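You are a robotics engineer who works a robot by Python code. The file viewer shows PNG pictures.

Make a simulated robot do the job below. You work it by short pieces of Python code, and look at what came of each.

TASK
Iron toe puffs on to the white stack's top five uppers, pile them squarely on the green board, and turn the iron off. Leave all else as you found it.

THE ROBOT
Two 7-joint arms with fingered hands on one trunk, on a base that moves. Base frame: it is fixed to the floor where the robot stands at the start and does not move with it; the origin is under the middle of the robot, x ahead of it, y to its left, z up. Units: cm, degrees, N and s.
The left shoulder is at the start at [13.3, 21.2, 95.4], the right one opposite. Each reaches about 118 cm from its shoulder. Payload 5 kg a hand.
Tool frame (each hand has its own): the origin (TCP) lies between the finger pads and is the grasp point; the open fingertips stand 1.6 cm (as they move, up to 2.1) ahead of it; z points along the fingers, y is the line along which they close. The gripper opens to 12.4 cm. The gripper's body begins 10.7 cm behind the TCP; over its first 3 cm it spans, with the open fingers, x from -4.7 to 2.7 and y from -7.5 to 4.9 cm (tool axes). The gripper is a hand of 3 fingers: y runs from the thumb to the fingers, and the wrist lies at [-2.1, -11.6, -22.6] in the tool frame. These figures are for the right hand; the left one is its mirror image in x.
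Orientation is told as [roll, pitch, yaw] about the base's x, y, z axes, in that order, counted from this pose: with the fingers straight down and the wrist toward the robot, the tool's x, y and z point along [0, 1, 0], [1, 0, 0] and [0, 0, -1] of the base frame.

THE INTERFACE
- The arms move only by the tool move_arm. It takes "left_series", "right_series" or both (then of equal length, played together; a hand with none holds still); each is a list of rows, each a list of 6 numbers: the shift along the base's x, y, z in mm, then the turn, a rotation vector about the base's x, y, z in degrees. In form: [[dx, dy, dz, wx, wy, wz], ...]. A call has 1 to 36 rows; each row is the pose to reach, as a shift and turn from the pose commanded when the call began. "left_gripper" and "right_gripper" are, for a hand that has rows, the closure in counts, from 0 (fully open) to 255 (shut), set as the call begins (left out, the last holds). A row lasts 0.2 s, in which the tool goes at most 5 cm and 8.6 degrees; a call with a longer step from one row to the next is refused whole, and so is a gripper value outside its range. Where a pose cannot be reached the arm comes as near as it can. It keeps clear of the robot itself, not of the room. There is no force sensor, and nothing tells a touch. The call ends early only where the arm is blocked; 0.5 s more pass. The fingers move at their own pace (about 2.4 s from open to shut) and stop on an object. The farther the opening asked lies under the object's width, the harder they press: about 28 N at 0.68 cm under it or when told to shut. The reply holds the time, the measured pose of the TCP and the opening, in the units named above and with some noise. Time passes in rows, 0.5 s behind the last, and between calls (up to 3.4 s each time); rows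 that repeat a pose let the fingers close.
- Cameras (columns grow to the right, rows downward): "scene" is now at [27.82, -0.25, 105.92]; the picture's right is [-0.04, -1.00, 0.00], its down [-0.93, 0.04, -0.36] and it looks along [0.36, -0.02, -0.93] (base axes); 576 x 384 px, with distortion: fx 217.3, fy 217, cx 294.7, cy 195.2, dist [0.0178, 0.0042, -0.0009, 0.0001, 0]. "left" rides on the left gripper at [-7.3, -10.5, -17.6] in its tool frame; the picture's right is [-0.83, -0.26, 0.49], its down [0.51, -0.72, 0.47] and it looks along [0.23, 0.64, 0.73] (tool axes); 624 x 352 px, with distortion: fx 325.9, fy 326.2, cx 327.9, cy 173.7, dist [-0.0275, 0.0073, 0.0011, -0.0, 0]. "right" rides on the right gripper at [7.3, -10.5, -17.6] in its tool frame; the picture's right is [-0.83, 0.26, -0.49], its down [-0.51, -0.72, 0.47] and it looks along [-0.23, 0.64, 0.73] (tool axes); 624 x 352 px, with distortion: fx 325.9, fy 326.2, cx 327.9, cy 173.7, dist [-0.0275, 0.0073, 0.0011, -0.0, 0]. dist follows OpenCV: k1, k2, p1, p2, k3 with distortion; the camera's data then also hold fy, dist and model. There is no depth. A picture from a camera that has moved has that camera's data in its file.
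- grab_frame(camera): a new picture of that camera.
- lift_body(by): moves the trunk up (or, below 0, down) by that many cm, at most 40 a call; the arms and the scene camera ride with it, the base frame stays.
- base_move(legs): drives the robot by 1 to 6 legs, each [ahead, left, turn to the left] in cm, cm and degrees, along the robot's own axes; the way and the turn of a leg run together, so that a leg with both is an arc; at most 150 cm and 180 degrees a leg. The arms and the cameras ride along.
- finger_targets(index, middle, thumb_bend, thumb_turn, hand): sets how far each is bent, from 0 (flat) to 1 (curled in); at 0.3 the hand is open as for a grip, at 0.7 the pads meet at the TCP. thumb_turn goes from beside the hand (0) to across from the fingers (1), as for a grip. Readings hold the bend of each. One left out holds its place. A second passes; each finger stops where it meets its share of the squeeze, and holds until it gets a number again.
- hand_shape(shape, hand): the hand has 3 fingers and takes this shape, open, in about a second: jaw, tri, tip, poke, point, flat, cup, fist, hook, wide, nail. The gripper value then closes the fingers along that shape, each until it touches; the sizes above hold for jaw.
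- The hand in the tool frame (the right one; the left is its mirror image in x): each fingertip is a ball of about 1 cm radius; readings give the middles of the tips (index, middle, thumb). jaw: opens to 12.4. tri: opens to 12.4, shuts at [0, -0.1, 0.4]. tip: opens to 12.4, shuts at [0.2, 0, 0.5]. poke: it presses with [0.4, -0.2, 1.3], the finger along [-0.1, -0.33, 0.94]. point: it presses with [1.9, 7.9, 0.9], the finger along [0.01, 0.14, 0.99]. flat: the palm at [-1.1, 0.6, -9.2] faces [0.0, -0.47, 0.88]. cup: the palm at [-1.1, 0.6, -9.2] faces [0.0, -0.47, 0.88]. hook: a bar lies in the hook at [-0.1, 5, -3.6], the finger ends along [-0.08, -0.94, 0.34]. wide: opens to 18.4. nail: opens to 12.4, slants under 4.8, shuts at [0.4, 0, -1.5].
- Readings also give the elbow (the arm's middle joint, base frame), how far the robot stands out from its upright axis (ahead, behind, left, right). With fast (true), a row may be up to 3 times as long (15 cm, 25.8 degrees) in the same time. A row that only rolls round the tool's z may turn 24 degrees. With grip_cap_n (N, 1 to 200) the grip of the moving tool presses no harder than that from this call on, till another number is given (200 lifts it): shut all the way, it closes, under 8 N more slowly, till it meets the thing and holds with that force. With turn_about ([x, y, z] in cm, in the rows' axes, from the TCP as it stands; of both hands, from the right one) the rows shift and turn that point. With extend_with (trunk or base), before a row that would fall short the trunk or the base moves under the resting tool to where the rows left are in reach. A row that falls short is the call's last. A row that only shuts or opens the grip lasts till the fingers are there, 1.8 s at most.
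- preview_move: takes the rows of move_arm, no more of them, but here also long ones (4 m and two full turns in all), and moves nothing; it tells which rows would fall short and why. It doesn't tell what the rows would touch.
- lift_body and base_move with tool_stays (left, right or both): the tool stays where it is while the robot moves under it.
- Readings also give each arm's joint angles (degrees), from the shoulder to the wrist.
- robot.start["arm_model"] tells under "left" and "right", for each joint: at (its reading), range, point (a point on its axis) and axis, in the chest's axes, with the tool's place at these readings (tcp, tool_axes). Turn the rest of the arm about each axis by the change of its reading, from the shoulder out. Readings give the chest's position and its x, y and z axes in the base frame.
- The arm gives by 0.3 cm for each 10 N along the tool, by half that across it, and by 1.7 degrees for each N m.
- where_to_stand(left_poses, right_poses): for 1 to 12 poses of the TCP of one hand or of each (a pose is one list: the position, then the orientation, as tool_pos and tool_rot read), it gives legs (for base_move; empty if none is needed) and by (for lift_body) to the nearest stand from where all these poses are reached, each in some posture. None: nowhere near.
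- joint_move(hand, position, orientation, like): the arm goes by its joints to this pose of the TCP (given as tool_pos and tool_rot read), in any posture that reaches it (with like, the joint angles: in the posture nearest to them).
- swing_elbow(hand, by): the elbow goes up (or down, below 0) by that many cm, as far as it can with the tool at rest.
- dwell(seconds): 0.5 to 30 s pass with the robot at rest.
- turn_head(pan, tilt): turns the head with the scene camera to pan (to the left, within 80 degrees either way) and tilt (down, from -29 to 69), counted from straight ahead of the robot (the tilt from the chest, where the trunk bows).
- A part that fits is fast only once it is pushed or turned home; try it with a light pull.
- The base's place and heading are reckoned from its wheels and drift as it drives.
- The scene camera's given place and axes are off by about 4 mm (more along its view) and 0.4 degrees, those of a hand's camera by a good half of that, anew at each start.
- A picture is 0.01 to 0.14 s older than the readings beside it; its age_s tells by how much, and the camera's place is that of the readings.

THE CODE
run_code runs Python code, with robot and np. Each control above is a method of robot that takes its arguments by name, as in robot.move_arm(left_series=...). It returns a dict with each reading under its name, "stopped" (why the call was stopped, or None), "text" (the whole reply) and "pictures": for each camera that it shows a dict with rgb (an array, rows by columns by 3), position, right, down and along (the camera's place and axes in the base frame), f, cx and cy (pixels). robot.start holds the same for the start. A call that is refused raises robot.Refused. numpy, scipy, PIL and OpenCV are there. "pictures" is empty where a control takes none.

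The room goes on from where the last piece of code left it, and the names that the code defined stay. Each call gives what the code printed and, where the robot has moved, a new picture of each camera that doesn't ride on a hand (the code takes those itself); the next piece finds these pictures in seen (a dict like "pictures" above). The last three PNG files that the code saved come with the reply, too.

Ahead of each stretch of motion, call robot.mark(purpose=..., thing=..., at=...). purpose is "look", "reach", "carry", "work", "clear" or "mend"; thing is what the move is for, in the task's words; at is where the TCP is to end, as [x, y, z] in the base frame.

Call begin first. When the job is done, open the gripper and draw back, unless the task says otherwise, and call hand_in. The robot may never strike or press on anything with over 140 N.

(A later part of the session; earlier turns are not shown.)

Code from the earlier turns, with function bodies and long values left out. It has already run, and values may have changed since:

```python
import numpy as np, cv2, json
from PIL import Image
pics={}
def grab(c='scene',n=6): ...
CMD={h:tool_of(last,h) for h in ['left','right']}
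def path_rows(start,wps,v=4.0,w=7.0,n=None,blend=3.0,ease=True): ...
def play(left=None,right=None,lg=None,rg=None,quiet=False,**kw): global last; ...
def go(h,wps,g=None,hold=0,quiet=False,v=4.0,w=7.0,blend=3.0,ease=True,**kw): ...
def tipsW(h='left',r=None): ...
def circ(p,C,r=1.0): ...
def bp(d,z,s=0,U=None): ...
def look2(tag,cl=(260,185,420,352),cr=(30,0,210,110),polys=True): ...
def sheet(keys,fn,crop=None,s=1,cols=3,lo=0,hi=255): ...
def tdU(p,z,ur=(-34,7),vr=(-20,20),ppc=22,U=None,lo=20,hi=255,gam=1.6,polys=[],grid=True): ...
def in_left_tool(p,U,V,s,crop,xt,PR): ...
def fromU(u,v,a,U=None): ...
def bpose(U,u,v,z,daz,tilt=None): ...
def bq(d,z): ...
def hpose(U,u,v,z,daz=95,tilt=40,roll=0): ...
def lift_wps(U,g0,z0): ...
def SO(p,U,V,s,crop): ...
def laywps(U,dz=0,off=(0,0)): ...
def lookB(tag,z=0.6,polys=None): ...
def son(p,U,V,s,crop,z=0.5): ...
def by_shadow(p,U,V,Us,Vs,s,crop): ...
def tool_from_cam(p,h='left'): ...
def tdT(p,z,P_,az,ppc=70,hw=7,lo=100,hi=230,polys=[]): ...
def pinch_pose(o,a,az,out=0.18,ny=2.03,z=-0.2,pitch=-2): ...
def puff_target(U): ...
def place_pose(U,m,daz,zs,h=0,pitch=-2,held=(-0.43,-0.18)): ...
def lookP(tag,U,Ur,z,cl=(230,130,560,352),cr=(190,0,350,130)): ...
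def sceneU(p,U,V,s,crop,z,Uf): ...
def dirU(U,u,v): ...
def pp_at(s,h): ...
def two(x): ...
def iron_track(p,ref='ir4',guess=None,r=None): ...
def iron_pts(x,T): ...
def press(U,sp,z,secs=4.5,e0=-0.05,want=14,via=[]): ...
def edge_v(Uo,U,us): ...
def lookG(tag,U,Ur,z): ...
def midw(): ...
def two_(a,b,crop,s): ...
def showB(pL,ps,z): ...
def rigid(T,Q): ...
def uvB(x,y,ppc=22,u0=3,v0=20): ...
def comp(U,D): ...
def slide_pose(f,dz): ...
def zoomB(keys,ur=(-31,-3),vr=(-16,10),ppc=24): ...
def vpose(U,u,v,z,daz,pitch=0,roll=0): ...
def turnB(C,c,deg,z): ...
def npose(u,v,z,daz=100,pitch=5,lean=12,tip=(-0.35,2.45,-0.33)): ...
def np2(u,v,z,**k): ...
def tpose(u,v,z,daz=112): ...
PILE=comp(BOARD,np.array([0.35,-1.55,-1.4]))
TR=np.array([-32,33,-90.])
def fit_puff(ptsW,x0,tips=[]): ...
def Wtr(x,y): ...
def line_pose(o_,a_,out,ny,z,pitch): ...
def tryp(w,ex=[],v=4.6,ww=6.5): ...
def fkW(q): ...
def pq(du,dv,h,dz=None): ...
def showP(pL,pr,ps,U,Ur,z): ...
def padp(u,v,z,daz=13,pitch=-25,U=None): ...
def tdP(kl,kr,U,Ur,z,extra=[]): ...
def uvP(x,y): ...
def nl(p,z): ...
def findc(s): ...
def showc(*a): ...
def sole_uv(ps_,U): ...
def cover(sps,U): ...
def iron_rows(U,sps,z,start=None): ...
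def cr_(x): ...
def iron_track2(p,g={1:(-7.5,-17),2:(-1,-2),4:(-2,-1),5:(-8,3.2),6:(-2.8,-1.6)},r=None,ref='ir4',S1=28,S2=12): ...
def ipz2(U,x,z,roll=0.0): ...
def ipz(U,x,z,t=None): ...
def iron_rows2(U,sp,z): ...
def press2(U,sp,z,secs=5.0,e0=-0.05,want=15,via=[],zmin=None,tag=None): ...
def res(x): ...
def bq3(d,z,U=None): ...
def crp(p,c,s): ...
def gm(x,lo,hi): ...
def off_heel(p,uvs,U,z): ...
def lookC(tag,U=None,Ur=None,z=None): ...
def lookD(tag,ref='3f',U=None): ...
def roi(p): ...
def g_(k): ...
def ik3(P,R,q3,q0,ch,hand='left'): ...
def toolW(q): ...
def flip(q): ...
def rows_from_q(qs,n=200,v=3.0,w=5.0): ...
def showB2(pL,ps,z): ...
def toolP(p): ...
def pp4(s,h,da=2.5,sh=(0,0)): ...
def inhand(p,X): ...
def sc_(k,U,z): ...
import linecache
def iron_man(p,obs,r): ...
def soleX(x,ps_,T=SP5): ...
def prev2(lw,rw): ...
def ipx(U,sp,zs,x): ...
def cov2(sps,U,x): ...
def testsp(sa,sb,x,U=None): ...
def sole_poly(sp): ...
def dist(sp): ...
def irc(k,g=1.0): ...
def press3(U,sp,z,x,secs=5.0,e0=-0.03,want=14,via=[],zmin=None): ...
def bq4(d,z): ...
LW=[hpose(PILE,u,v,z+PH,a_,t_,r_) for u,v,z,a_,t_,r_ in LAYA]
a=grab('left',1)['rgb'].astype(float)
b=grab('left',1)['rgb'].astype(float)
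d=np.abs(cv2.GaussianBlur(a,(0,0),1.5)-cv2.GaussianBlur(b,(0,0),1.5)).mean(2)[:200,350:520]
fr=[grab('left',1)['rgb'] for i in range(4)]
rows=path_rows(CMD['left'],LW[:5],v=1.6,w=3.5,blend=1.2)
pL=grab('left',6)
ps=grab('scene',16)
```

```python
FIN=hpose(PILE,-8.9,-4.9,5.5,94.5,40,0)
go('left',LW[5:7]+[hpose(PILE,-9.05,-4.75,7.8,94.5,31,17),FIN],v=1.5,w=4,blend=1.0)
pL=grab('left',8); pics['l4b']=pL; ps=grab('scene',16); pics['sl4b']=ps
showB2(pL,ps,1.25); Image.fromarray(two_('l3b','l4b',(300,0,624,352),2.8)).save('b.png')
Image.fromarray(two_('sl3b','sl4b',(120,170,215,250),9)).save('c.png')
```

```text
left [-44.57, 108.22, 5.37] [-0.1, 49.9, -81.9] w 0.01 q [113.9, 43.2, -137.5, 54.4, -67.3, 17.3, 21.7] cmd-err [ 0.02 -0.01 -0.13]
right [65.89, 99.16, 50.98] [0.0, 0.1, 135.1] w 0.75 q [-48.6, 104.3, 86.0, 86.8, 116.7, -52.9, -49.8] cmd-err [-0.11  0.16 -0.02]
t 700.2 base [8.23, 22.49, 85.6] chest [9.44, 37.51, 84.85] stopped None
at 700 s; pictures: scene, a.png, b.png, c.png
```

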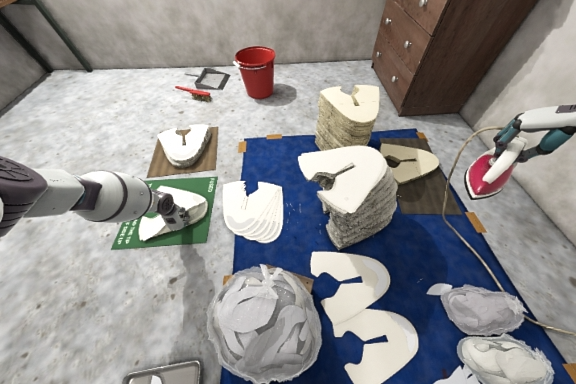

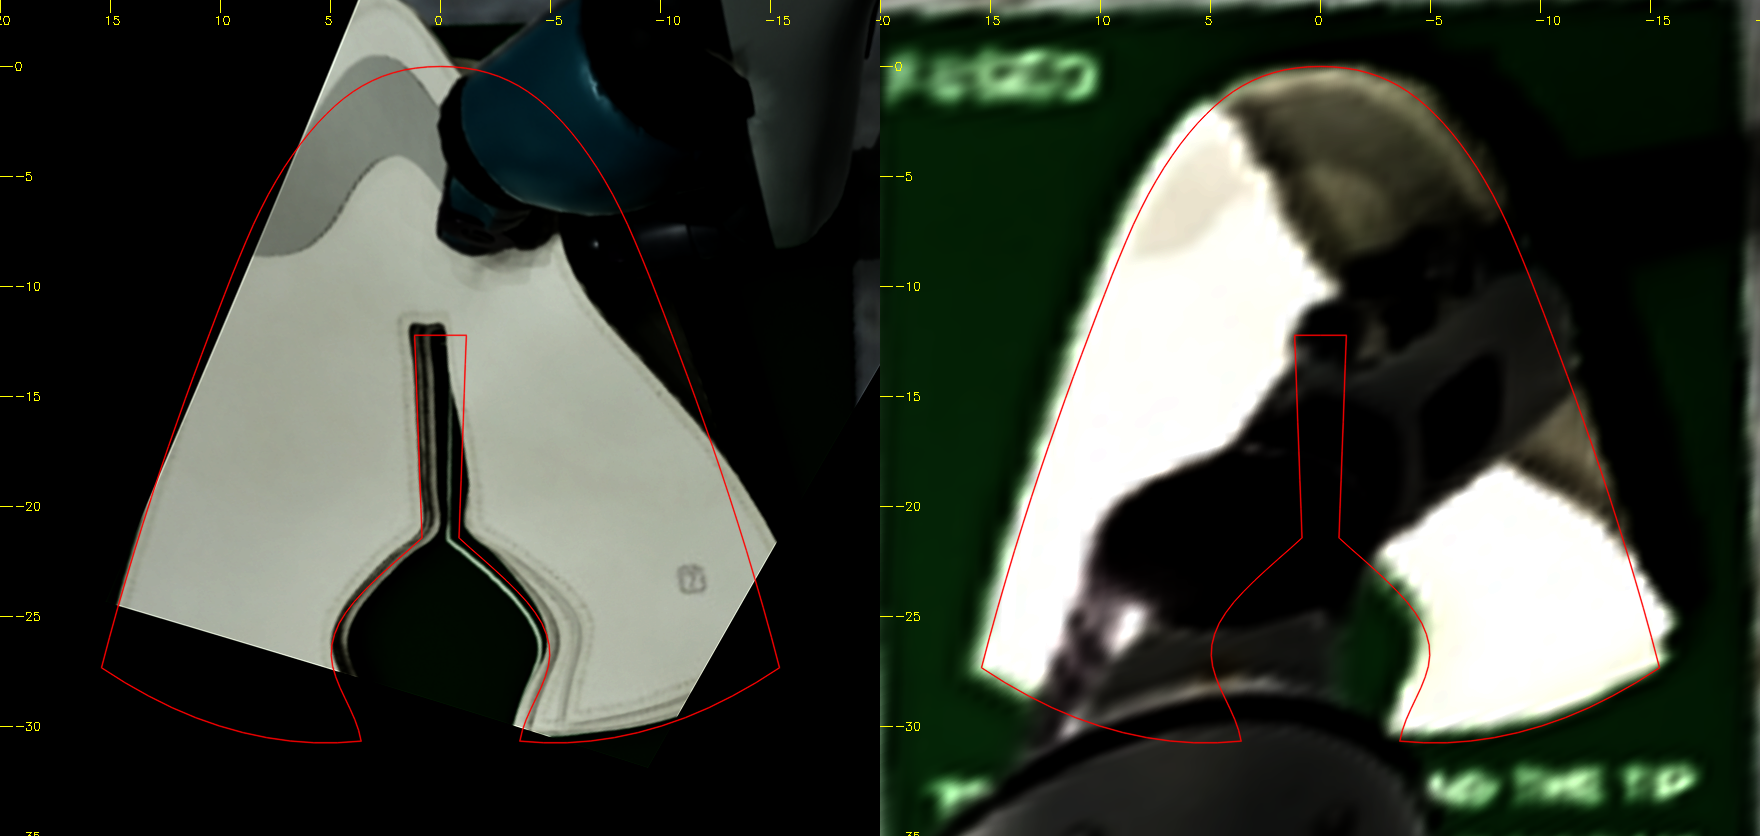

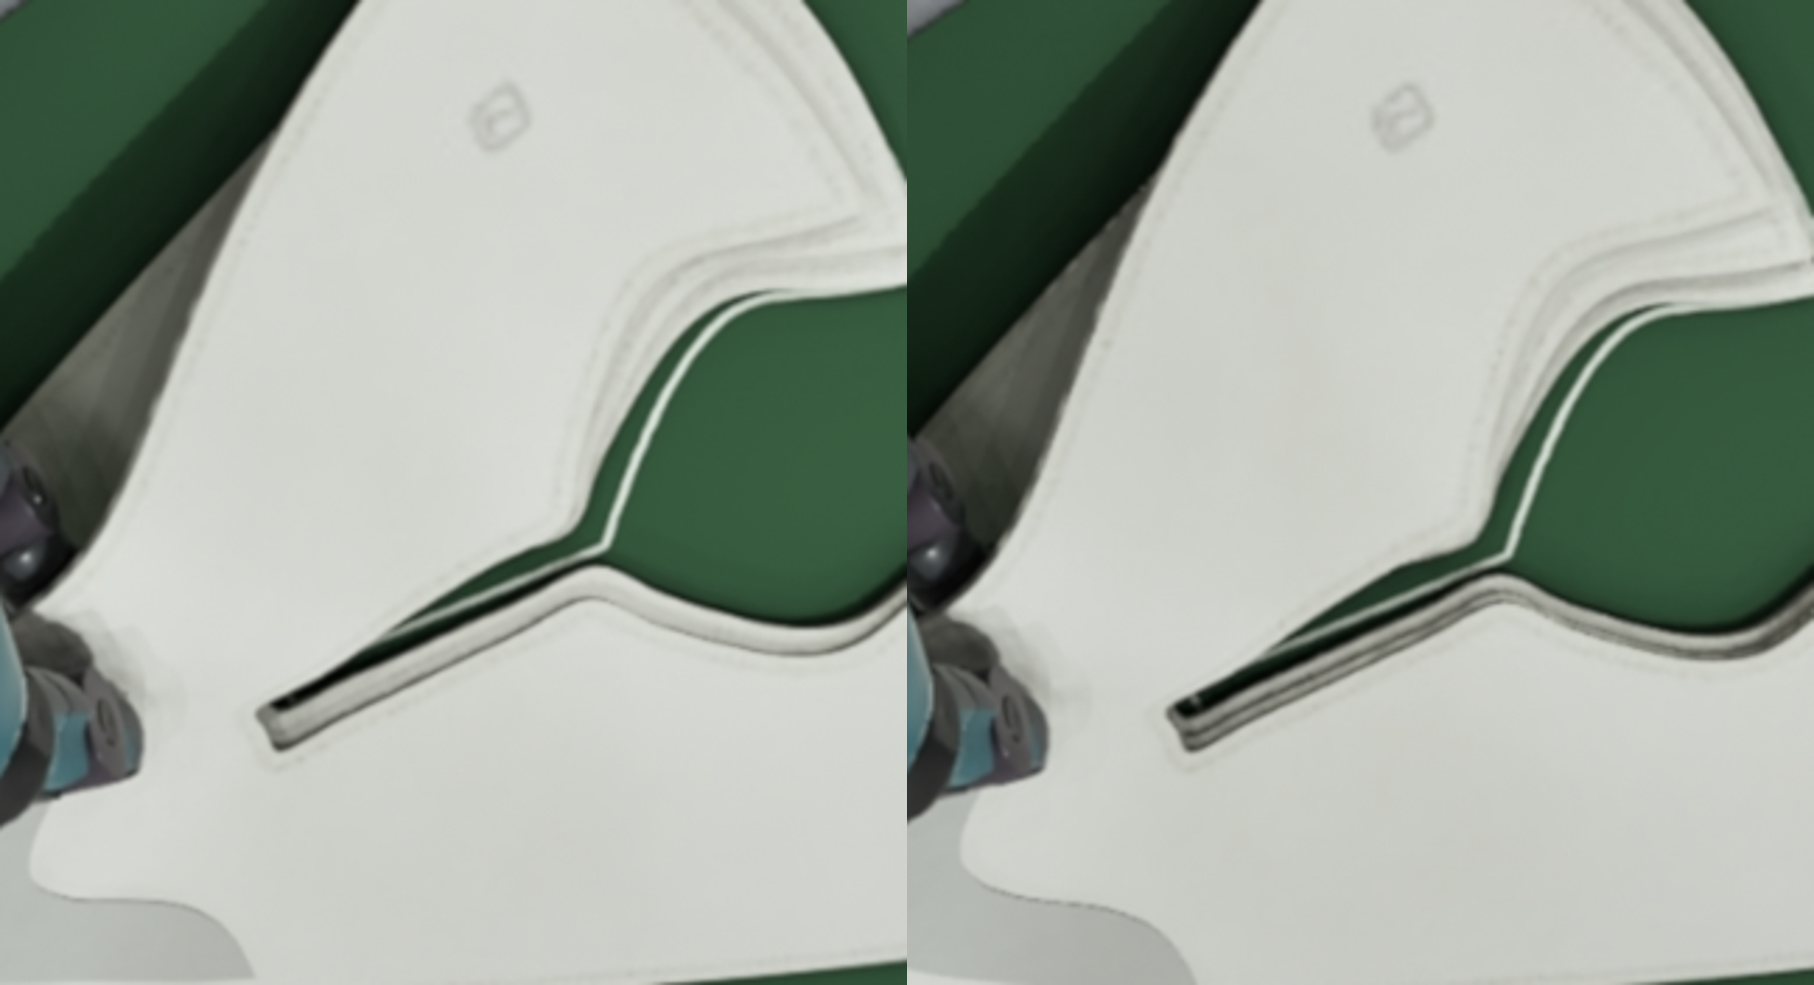

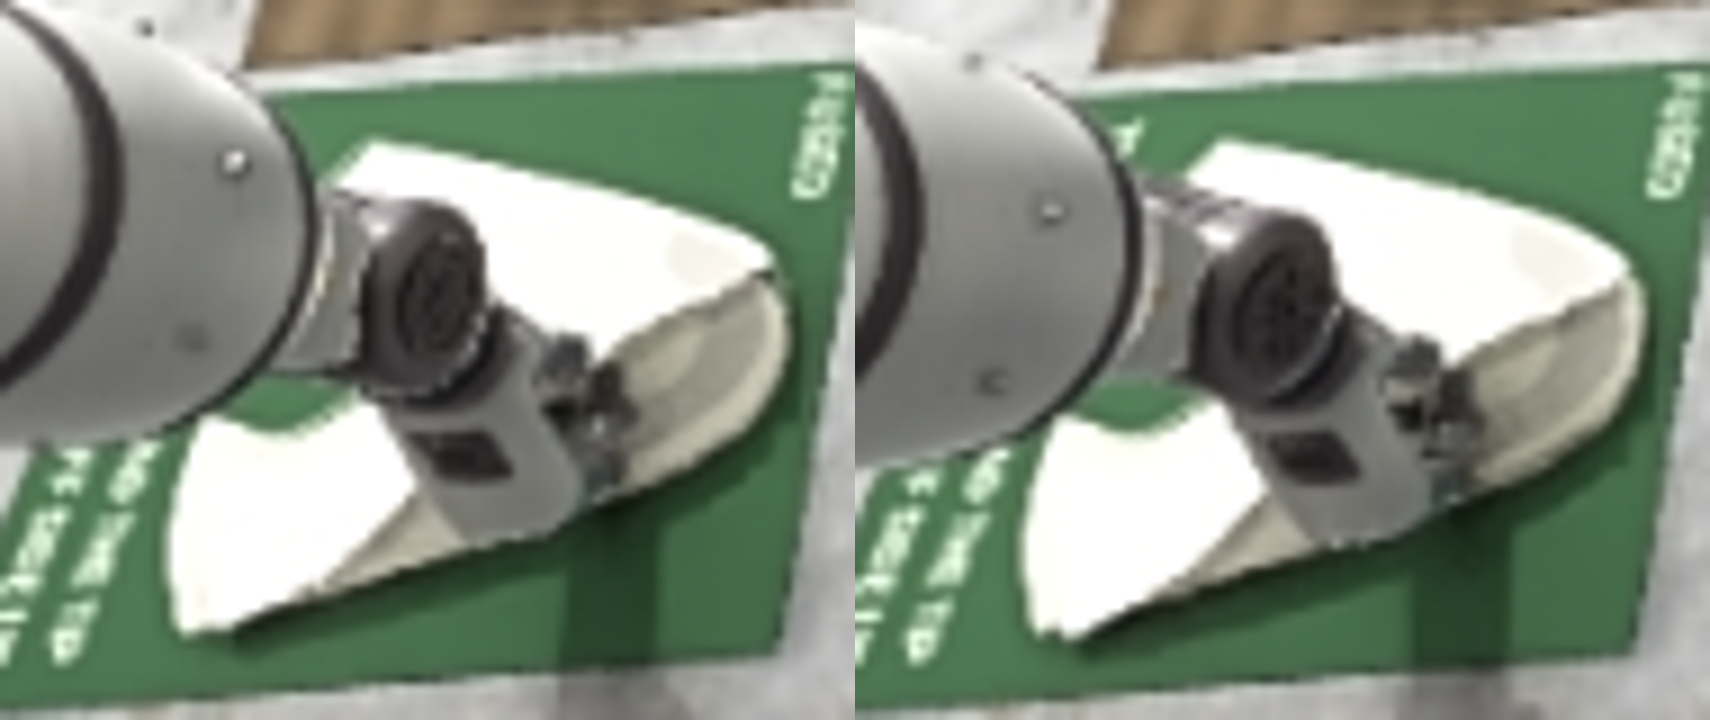

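```python
go('left',[hpose(PILE,-9.0,-5.2,5.32,94.5,40,0)],v=0.4,quiet=True)
robot.mark(purpose='clear',thing='upper 4',at=[float(v) for v in np.round(hpose(PILE,-12,-14.5,13)[0],1)])
rows=[CMD['left']]*2+path_rows(CMD['left'],[hpose(PILE,-8.6,-10.5,5.32,94.5,40,0),hpose(PILE,-12,-14.5,13,94.5,38,0)],v=1.6,w=4,blend=1.0)
play(left=rows,lg=210)
pL=grab('left',8); pics['l4c']=pL; ps=grab('scene',16); pics['sl4c']=ps
showB2(pL,ps,1.27); Image.fromarray(two_('l3c','l4c',(300,0,624,352),2.8)).save('b.png')
Image.fromarray(two_('sl3c','sl4c',(120,170,215,250),9)).save('c.png')
```

```text
left [-47.05, 98.62, 12.81] [-0.4, 51.8, -82.4] w 2.3 q [111.5, 65.1, -119.2, 81.3, -116.3, 25.6, 52.2] cmd-err [ 0.02  0.17 -0.19]
right [65.9, 99.16, 50.98] [0.1, 0.1, 135.1] w 0.68 q [-48.7, 104.3, 86.0, 86.8, 116.8, -52.9, -49.9] cmd-err [-0.1   0.16 -0.02]
t 705.2 base [8.23, 22.49, 85.6] chest [9.44, 37.51, 84.89] stopped None
at 706 s; pictures: scene, a.png, b.png, c.png
```

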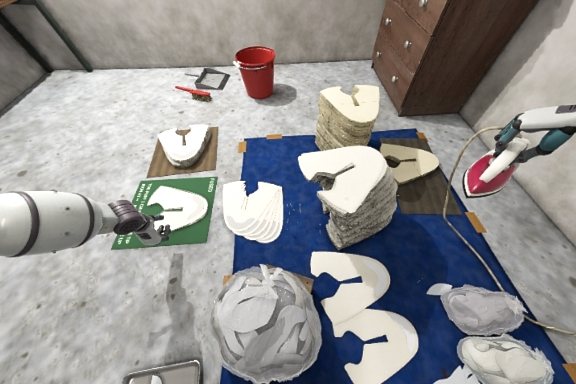

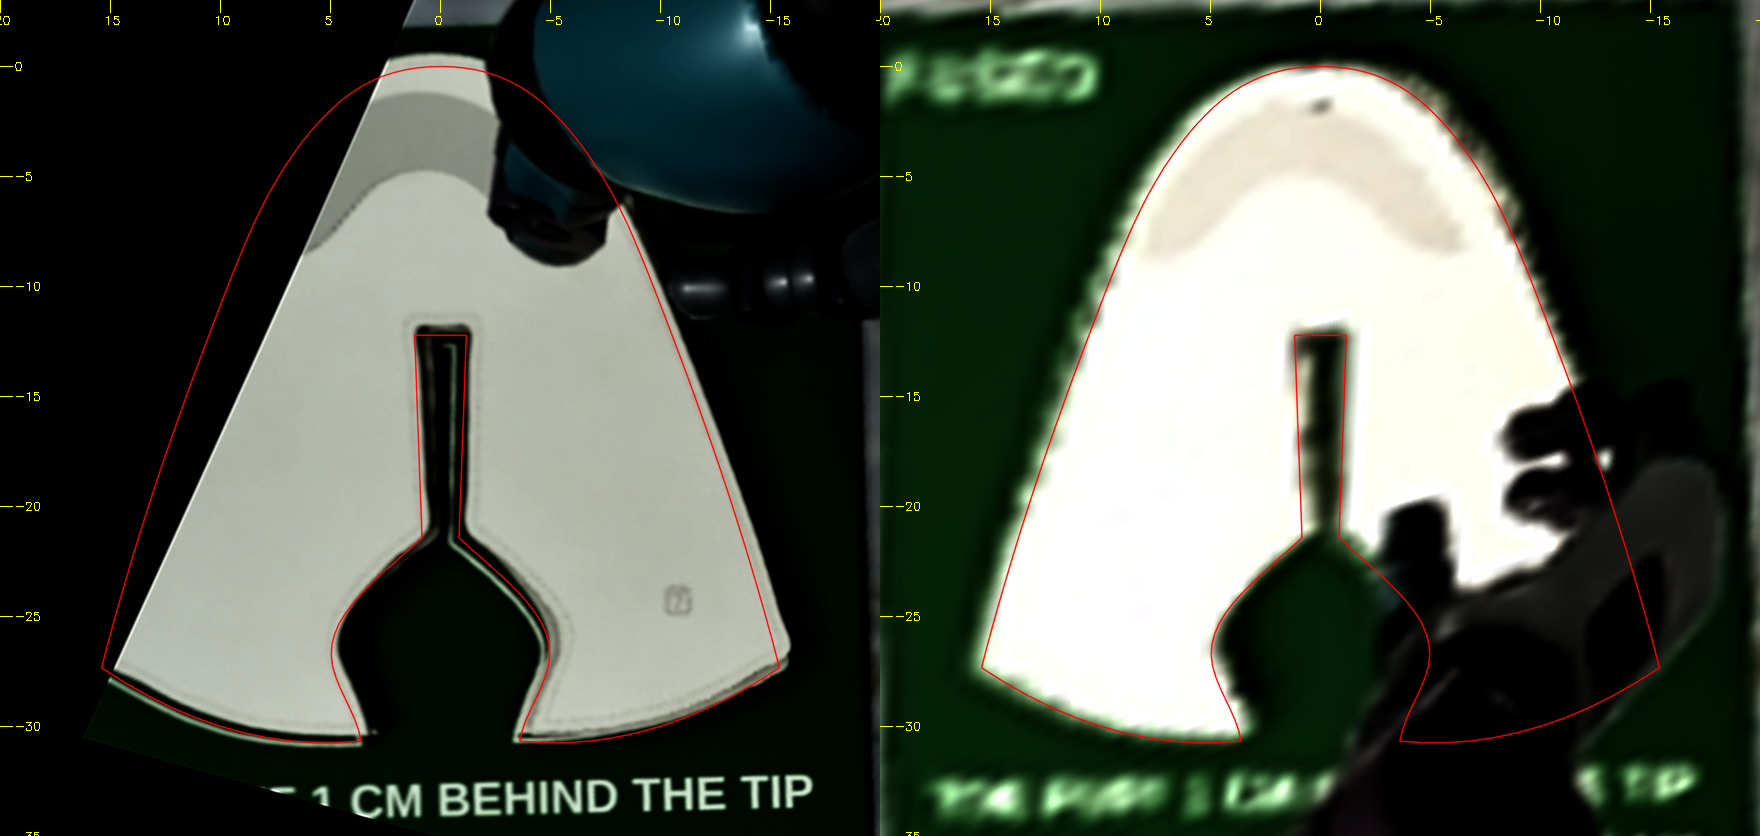

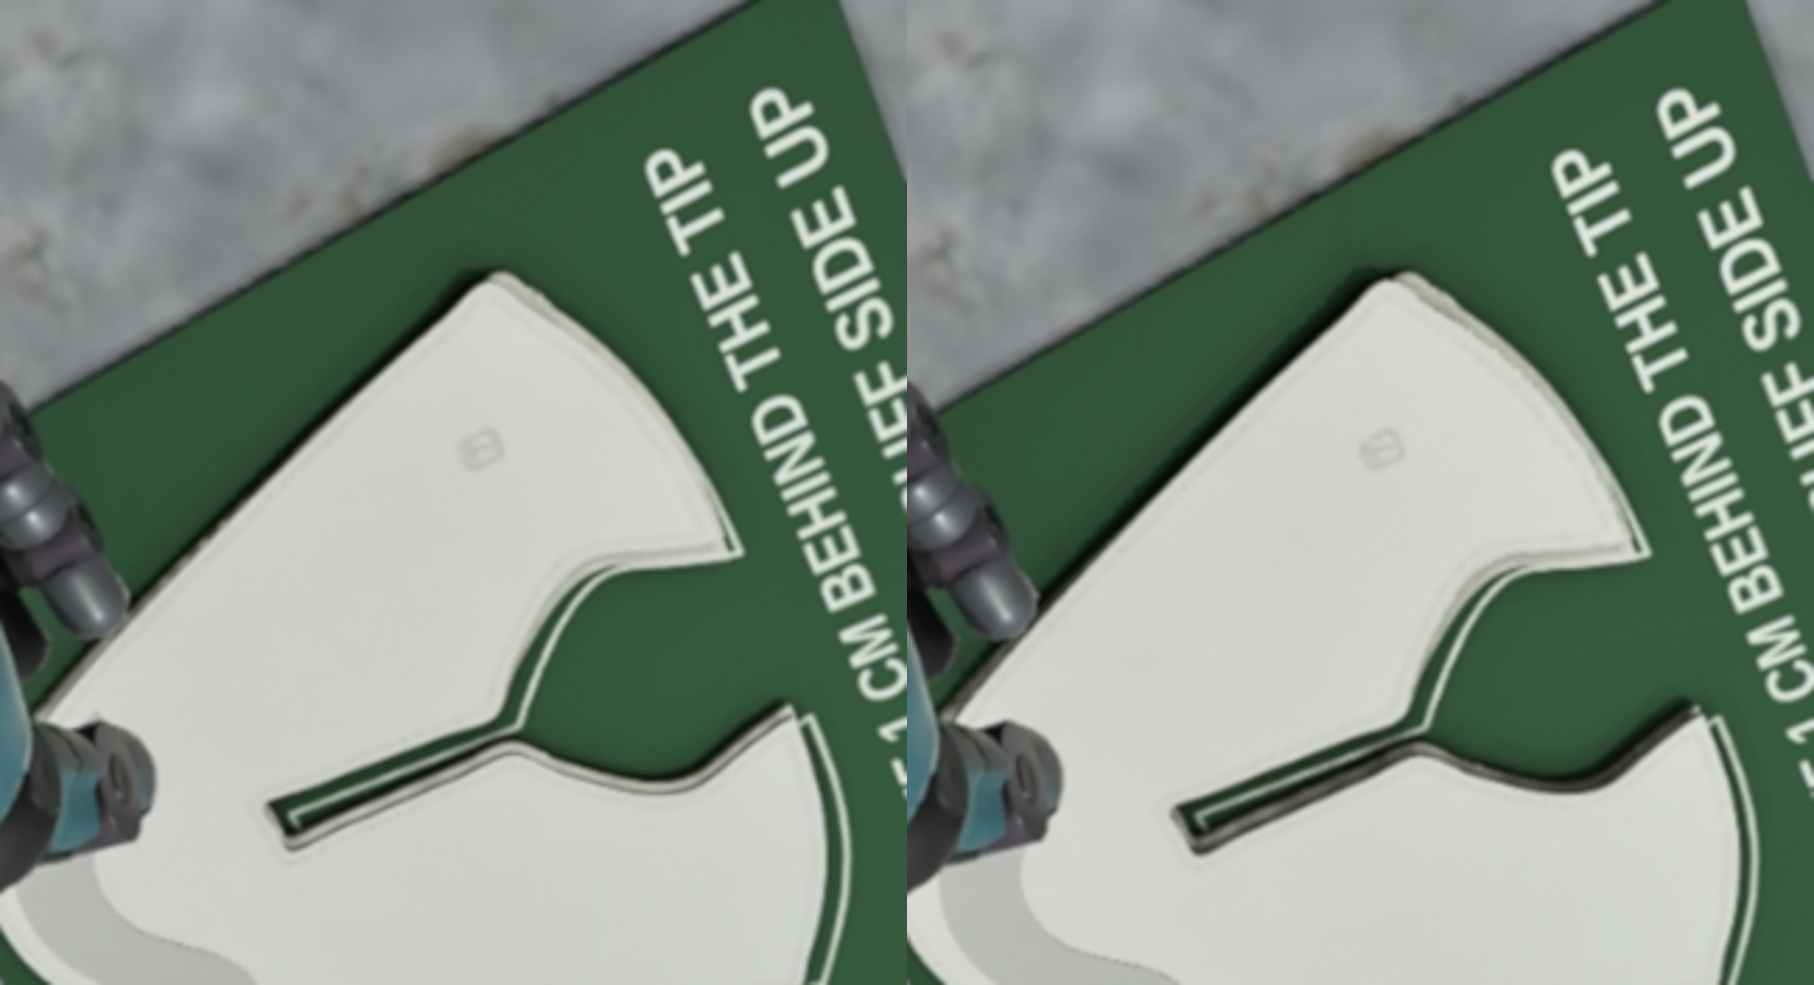

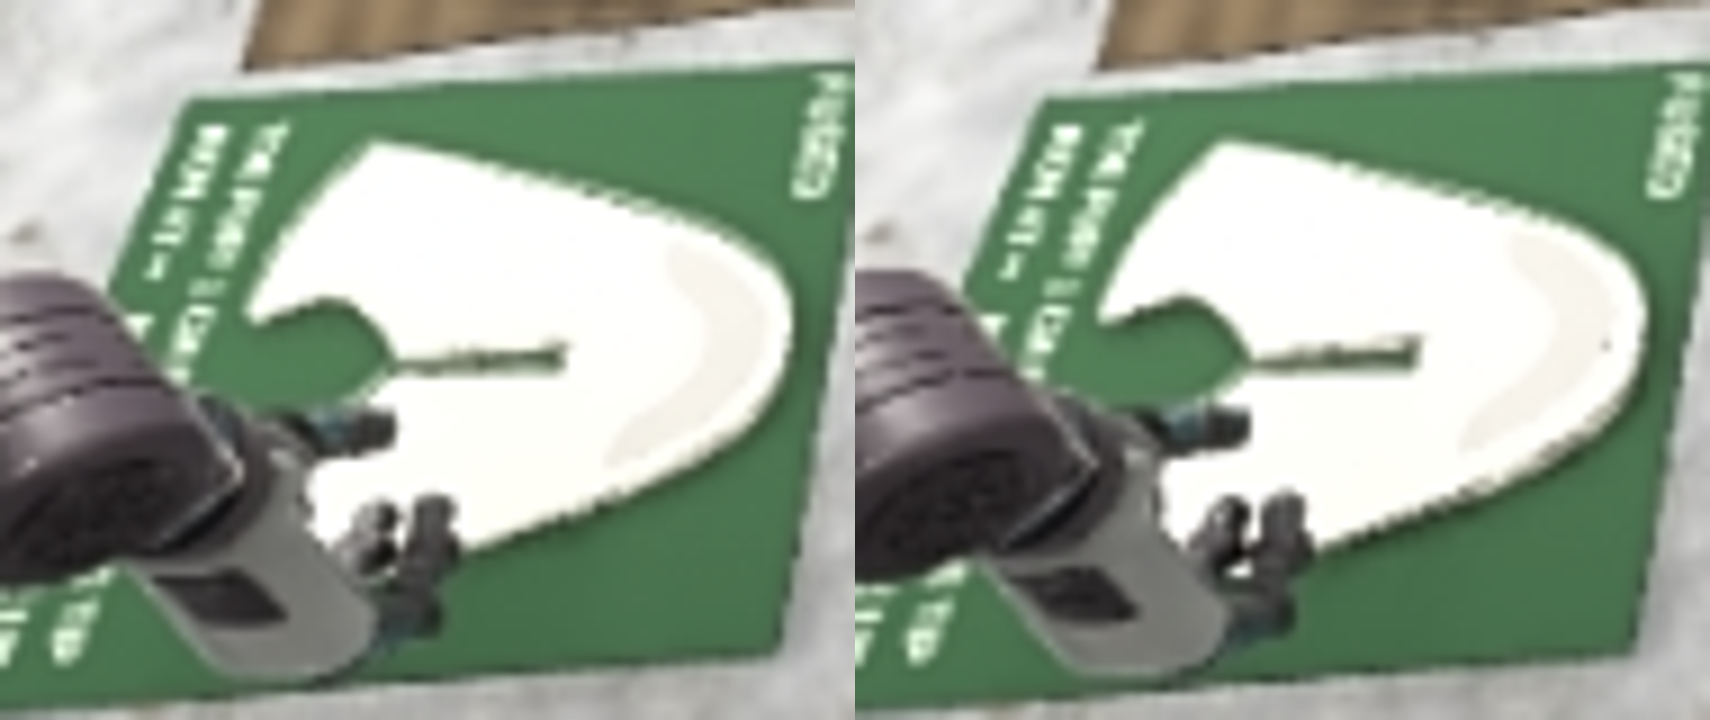

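```python
Image.fromarray(np.hstack([tdU(pics[k],0.2,ur=(-14,14),vr=(-14,14),ppc=32,U=TR,lo=30,hi=230,gam=1.2) for k in ('t4a','t4g')])).save('a.png')
sheet(['t4b','t4c','t4d','t4e','t4f','t4g'],'b.png',crop=(200,100,624,352),s=1.5,cols=3)
for k in ['t4a','t4b','t4c','t4d','t4e','t4f','t4g']: print(k,np.round(pics[k]['position'],1))
```

```text
t4a [-35.9  40.   24. ]
t4b [-36.1  39.2  18.4]
t4c [-36.   39.2  17.2]
t4d [-36.   39.2  17.2]
t4e [-36.   39.4  17.1]
t4f [-36.   39.4  17.2]
t4g [-36.   39.3  21.4]
at 706 s; pictures: a.png, b.png
```

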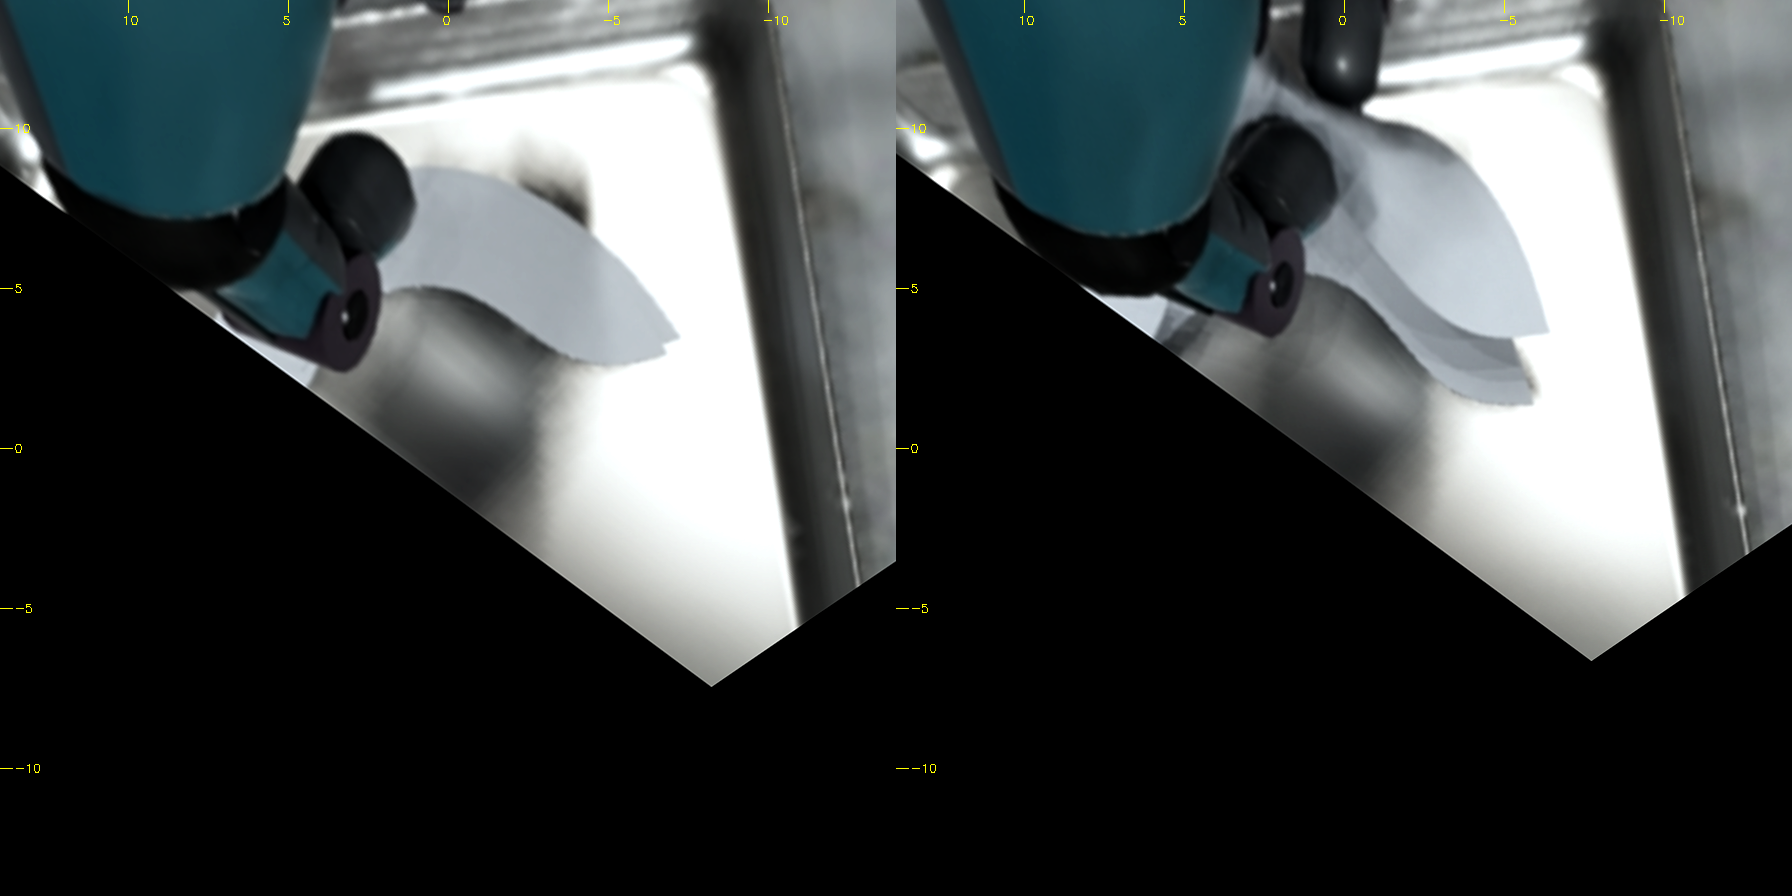

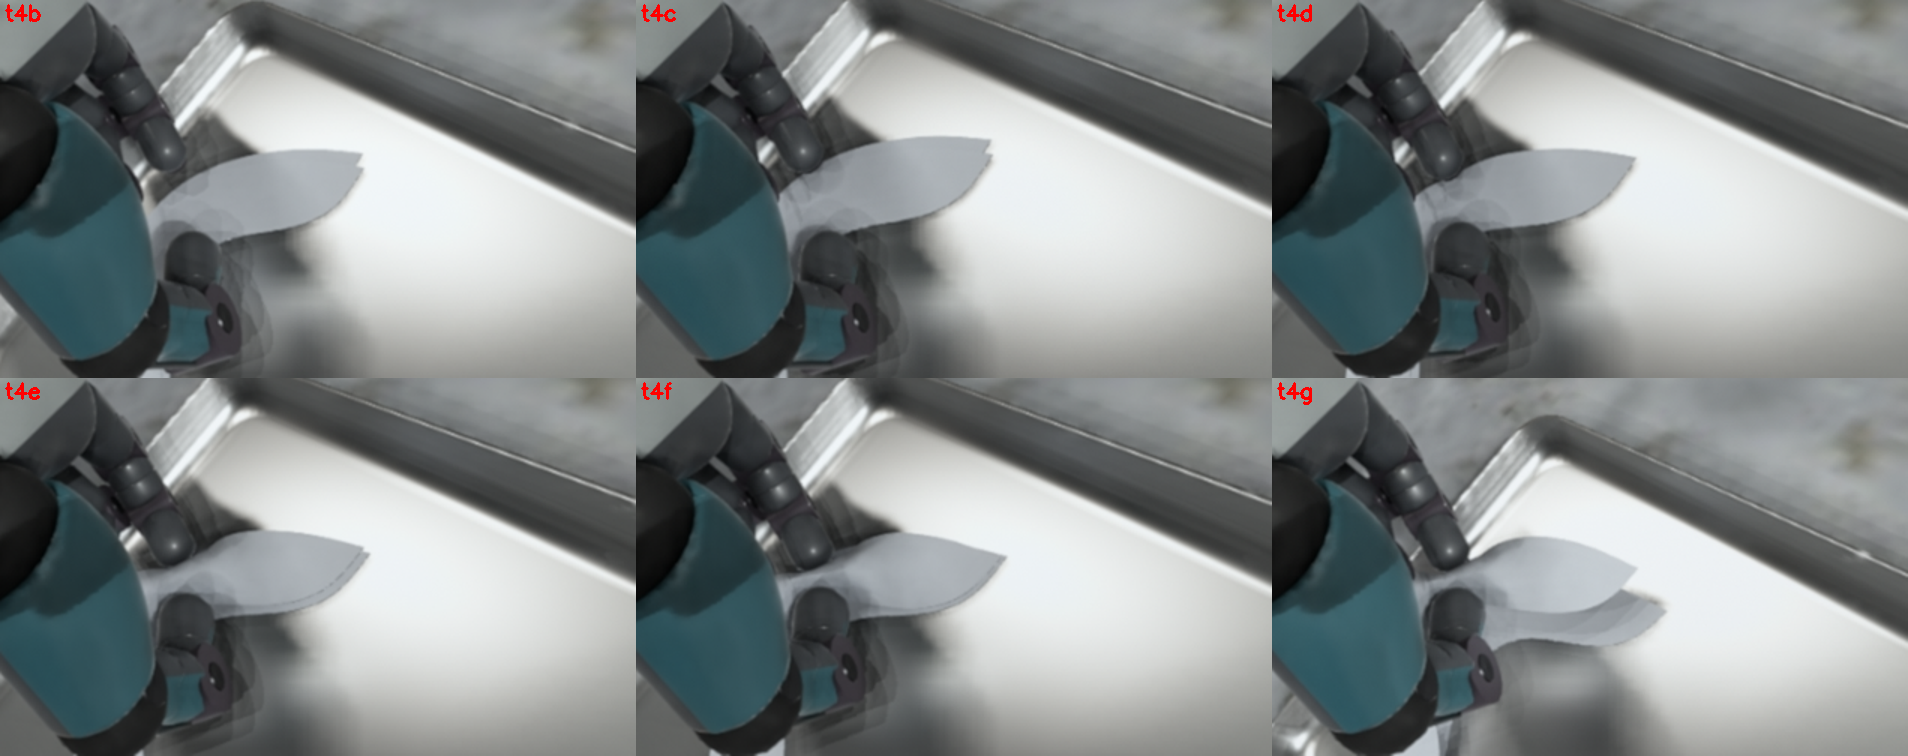

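```python
s_=''
for n in range(201,233):
    s_+='##%d\n'%n+''.join(linecache.cache['code%d'%n][2])+'\n'
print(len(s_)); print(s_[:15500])
```

```text
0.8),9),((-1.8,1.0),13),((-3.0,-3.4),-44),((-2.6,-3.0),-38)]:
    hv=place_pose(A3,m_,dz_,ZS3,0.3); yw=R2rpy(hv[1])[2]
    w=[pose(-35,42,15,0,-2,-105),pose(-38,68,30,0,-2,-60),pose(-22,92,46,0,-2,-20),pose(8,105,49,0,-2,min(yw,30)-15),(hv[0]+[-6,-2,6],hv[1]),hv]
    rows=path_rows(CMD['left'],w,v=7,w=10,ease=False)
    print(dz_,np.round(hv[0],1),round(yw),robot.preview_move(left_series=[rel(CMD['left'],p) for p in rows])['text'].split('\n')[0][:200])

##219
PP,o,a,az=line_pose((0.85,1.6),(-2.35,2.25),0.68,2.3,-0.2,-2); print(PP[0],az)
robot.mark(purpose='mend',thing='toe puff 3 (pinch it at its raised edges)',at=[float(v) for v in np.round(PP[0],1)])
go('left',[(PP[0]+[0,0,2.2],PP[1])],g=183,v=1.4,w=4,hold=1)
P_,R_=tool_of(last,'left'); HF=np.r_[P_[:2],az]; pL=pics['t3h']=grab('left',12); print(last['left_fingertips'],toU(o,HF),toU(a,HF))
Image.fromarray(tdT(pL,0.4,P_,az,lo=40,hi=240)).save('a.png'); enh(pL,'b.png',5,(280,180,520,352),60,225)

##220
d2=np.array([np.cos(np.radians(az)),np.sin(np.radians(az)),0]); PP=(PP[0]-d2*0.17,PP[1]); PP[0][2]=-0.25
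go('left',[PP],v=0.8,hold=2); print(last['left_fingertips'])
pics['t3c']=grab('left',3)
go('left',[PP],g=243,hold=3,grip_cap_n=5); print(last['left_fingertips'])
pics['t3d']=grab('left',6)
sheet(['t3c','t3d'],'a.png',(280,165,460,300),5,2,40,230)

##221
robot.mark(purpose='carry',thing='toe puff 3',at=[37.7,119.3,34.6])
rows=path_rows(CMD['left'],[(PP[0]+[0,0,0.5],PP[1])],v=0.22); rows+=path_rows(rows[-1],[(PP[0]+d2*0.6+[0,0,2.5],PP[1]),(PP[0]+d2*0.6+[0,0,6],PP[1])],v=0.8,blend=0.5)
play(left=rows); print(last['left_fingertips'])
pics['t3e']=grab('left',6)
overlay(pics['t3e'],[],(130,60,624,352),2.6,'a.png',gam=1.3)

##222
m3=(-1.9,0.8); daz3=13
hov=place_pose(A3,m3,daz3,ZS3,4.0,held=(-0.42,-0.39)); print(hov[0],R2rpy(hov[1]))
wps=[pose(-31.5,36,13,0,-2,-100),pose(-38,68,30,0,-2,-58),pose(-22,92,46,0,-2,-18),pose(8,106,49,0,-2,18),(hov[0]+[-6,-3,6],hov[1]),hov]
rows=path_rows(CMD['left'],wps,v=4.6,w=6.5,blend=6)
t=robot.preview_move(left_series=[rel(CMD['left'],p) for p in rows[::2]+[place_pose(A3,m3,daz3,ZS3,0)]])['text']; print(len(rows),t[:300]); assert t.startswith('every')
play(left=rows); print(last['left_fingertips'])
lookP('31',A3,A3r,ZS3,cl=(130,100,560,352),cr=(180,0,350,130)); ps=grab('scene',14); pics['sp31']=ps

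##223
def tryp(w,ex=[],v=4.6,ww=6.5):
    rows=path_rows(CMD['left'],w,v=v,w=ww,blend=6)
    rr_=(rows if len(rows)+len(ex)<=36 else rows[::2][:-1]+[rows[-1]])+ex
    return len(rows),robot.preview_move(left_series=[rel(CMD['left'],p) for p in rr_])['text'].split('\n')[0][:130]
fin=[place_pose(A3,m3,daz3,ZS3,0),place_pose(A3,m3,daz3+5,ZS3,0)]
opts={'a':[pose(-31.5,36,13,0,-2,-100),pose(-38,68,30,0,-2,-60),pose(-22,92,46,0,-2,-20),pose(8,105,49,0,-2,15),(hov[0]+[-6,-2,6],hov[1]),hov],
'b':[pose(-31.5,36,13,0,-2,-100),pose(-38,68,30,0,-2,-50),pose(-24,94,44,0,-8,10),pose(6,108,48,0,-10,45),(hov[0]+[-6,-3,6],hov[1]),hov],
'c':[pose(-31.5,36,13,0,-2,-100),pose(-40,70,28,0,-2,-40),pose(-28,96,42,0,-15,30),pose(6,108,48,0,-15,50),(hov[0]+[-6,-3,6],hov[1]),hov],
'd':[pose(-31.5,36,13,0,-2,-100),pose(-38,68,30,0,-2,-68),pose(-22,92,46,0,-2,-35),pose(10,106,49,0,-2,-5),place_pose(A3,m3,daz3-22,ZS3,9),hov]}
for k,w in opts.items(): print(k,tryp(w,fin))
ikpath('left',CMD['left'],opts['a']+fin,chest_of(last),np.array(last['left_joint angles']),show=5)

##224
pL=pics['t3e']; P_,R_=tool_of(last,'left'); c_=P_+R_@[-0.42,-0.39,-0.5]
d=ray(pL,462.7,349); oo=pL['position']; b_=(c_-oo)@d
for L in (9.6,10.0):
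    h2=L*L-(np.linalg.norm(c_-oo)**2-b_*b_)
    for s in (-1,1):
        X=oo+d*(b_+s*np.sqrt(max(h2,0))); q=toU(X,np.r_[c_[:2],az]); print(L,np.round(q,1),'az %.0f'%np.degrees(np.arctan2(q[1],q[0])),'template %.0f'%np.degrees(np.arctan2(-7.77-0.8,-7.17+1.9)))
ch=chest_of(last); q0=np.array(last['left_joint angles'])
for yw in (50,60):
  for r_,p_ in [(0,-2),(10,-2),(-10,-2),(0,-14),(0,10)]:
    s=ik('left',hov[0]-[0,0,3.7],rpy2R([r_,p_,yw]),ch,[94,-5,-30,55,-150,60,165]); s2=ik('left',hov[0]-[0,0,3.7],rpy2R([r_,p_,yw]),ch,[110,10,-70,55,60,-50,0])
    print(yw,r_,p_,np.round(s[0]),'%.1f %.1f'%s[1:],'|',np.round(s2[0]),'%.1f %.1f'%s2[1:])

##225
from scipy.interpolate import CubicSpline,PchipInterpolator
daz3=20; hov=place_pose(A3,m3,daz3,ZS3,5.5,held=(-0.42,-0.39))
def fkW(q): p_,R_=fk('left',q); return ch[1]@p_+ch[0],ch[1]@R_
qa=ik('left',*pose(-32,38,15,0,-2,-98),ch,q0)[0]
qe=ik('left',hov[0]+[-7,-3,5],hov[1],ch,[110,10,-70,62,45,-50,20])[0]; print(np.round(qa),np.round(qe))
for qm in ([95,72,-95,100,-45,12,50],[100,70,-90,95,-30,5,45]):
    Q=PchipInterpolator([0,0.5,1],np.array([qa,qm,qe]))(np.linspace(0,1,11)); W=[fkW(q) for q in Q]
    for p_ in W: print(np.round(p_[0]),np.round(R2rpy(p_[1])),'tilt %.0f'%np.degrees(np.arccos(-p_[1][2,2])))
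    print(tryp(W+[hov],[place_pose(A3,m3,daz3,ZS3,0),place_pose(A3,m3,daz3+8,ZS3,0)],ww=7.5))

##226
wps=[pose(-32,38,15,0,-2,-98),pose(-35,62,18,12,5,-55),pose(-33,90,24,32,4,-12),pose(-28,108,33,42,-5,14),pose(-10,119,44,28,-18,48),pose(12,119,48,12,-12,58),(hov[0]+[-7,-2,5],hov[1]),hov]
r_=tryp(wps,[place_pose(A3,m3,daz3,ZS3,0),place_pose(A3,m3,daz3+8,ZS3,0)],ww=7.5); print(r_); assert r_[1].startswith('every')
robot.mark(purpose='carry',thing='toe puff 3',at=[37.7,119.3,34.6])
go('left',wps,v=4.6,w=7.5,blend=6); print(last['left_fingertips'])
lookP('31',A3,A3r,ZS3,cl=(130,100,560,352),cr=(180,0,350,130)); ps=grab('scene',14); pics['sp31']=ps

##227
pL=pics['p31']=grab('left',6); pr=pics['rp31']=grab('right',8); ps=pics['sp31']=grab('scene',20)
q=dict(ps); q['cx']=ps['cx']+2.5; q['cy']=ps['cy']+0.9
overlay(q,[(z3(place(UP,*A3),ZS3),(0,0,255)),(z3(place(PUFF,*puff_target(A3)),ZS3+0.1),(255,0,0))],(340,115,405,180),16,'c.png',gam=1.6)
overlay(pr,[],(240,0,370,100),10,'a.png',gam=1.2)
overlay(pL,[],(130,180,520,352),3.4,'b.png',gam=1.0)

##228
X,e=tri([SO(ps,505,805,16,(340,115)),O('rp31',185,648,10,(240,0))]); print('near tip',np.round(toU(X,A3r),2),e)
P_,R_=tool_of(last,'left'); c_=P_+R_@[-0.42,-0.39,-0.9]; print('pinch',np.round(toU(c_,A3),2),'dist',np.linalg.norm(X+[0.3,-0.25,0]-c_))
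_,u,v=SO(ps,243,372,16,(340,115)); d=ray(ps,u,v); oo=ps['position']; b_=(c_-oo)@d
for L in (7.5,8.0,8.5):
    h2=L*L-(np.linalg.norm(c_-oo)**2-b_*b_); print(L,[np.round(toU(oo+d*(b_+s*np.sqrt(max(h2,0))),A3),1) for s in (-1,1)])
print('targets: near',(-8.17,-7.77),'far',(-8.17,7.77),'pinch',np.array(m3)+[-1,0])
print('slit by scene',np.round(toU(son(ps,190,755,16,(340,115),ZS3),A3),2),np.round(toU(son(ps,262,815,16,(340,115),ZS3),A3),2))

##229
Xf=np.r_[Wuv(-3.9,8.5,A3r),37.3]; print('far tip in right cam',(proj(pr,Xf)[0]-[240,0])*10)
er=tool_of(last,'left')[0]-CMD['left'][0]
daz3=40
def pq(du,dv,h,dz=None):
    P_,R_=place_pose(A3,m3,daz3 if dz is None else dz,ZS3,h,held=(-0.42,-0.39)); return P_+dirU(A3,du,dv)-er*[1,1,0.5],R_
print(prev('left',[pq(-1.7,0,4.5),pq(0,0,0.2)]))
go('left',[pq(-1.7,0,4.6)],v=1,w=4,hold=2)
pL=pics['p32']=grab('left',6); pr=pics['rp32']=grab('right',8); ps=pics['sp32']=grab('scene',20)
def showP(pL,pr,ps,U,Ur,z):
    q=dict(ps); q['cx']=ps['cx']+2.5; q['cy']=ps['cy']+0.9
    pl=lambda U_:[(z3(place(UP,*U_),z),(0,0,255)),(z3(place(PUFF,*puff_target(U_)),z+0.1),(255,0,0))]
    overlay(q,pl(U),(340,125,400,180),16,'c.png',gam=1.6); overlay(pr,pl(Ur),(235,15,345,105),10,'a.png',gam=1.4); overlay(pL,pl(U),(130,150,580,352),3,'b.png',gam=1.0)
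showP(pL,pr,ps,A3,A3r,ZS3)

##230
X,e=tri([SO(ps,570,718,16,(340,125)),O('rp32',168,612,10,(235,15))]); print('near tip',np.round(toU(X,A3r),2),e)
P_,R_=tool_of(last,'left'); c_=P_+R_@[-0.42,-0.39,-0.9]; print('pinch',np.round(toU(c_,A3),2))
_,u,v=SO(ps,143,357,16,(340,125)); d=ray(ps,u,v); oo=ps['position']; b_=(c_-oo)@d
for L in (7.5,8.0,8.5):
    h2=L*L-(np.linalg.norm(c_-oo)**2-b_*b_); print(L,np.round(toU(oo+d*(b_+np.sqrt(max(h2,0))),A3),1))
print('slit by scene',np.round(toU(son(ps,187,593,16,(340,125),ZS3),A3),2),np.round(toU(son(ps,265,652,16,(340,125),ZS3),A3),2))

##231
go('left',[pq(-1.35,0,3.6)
at 706 s; pictures: none, as the robot has not moved
```

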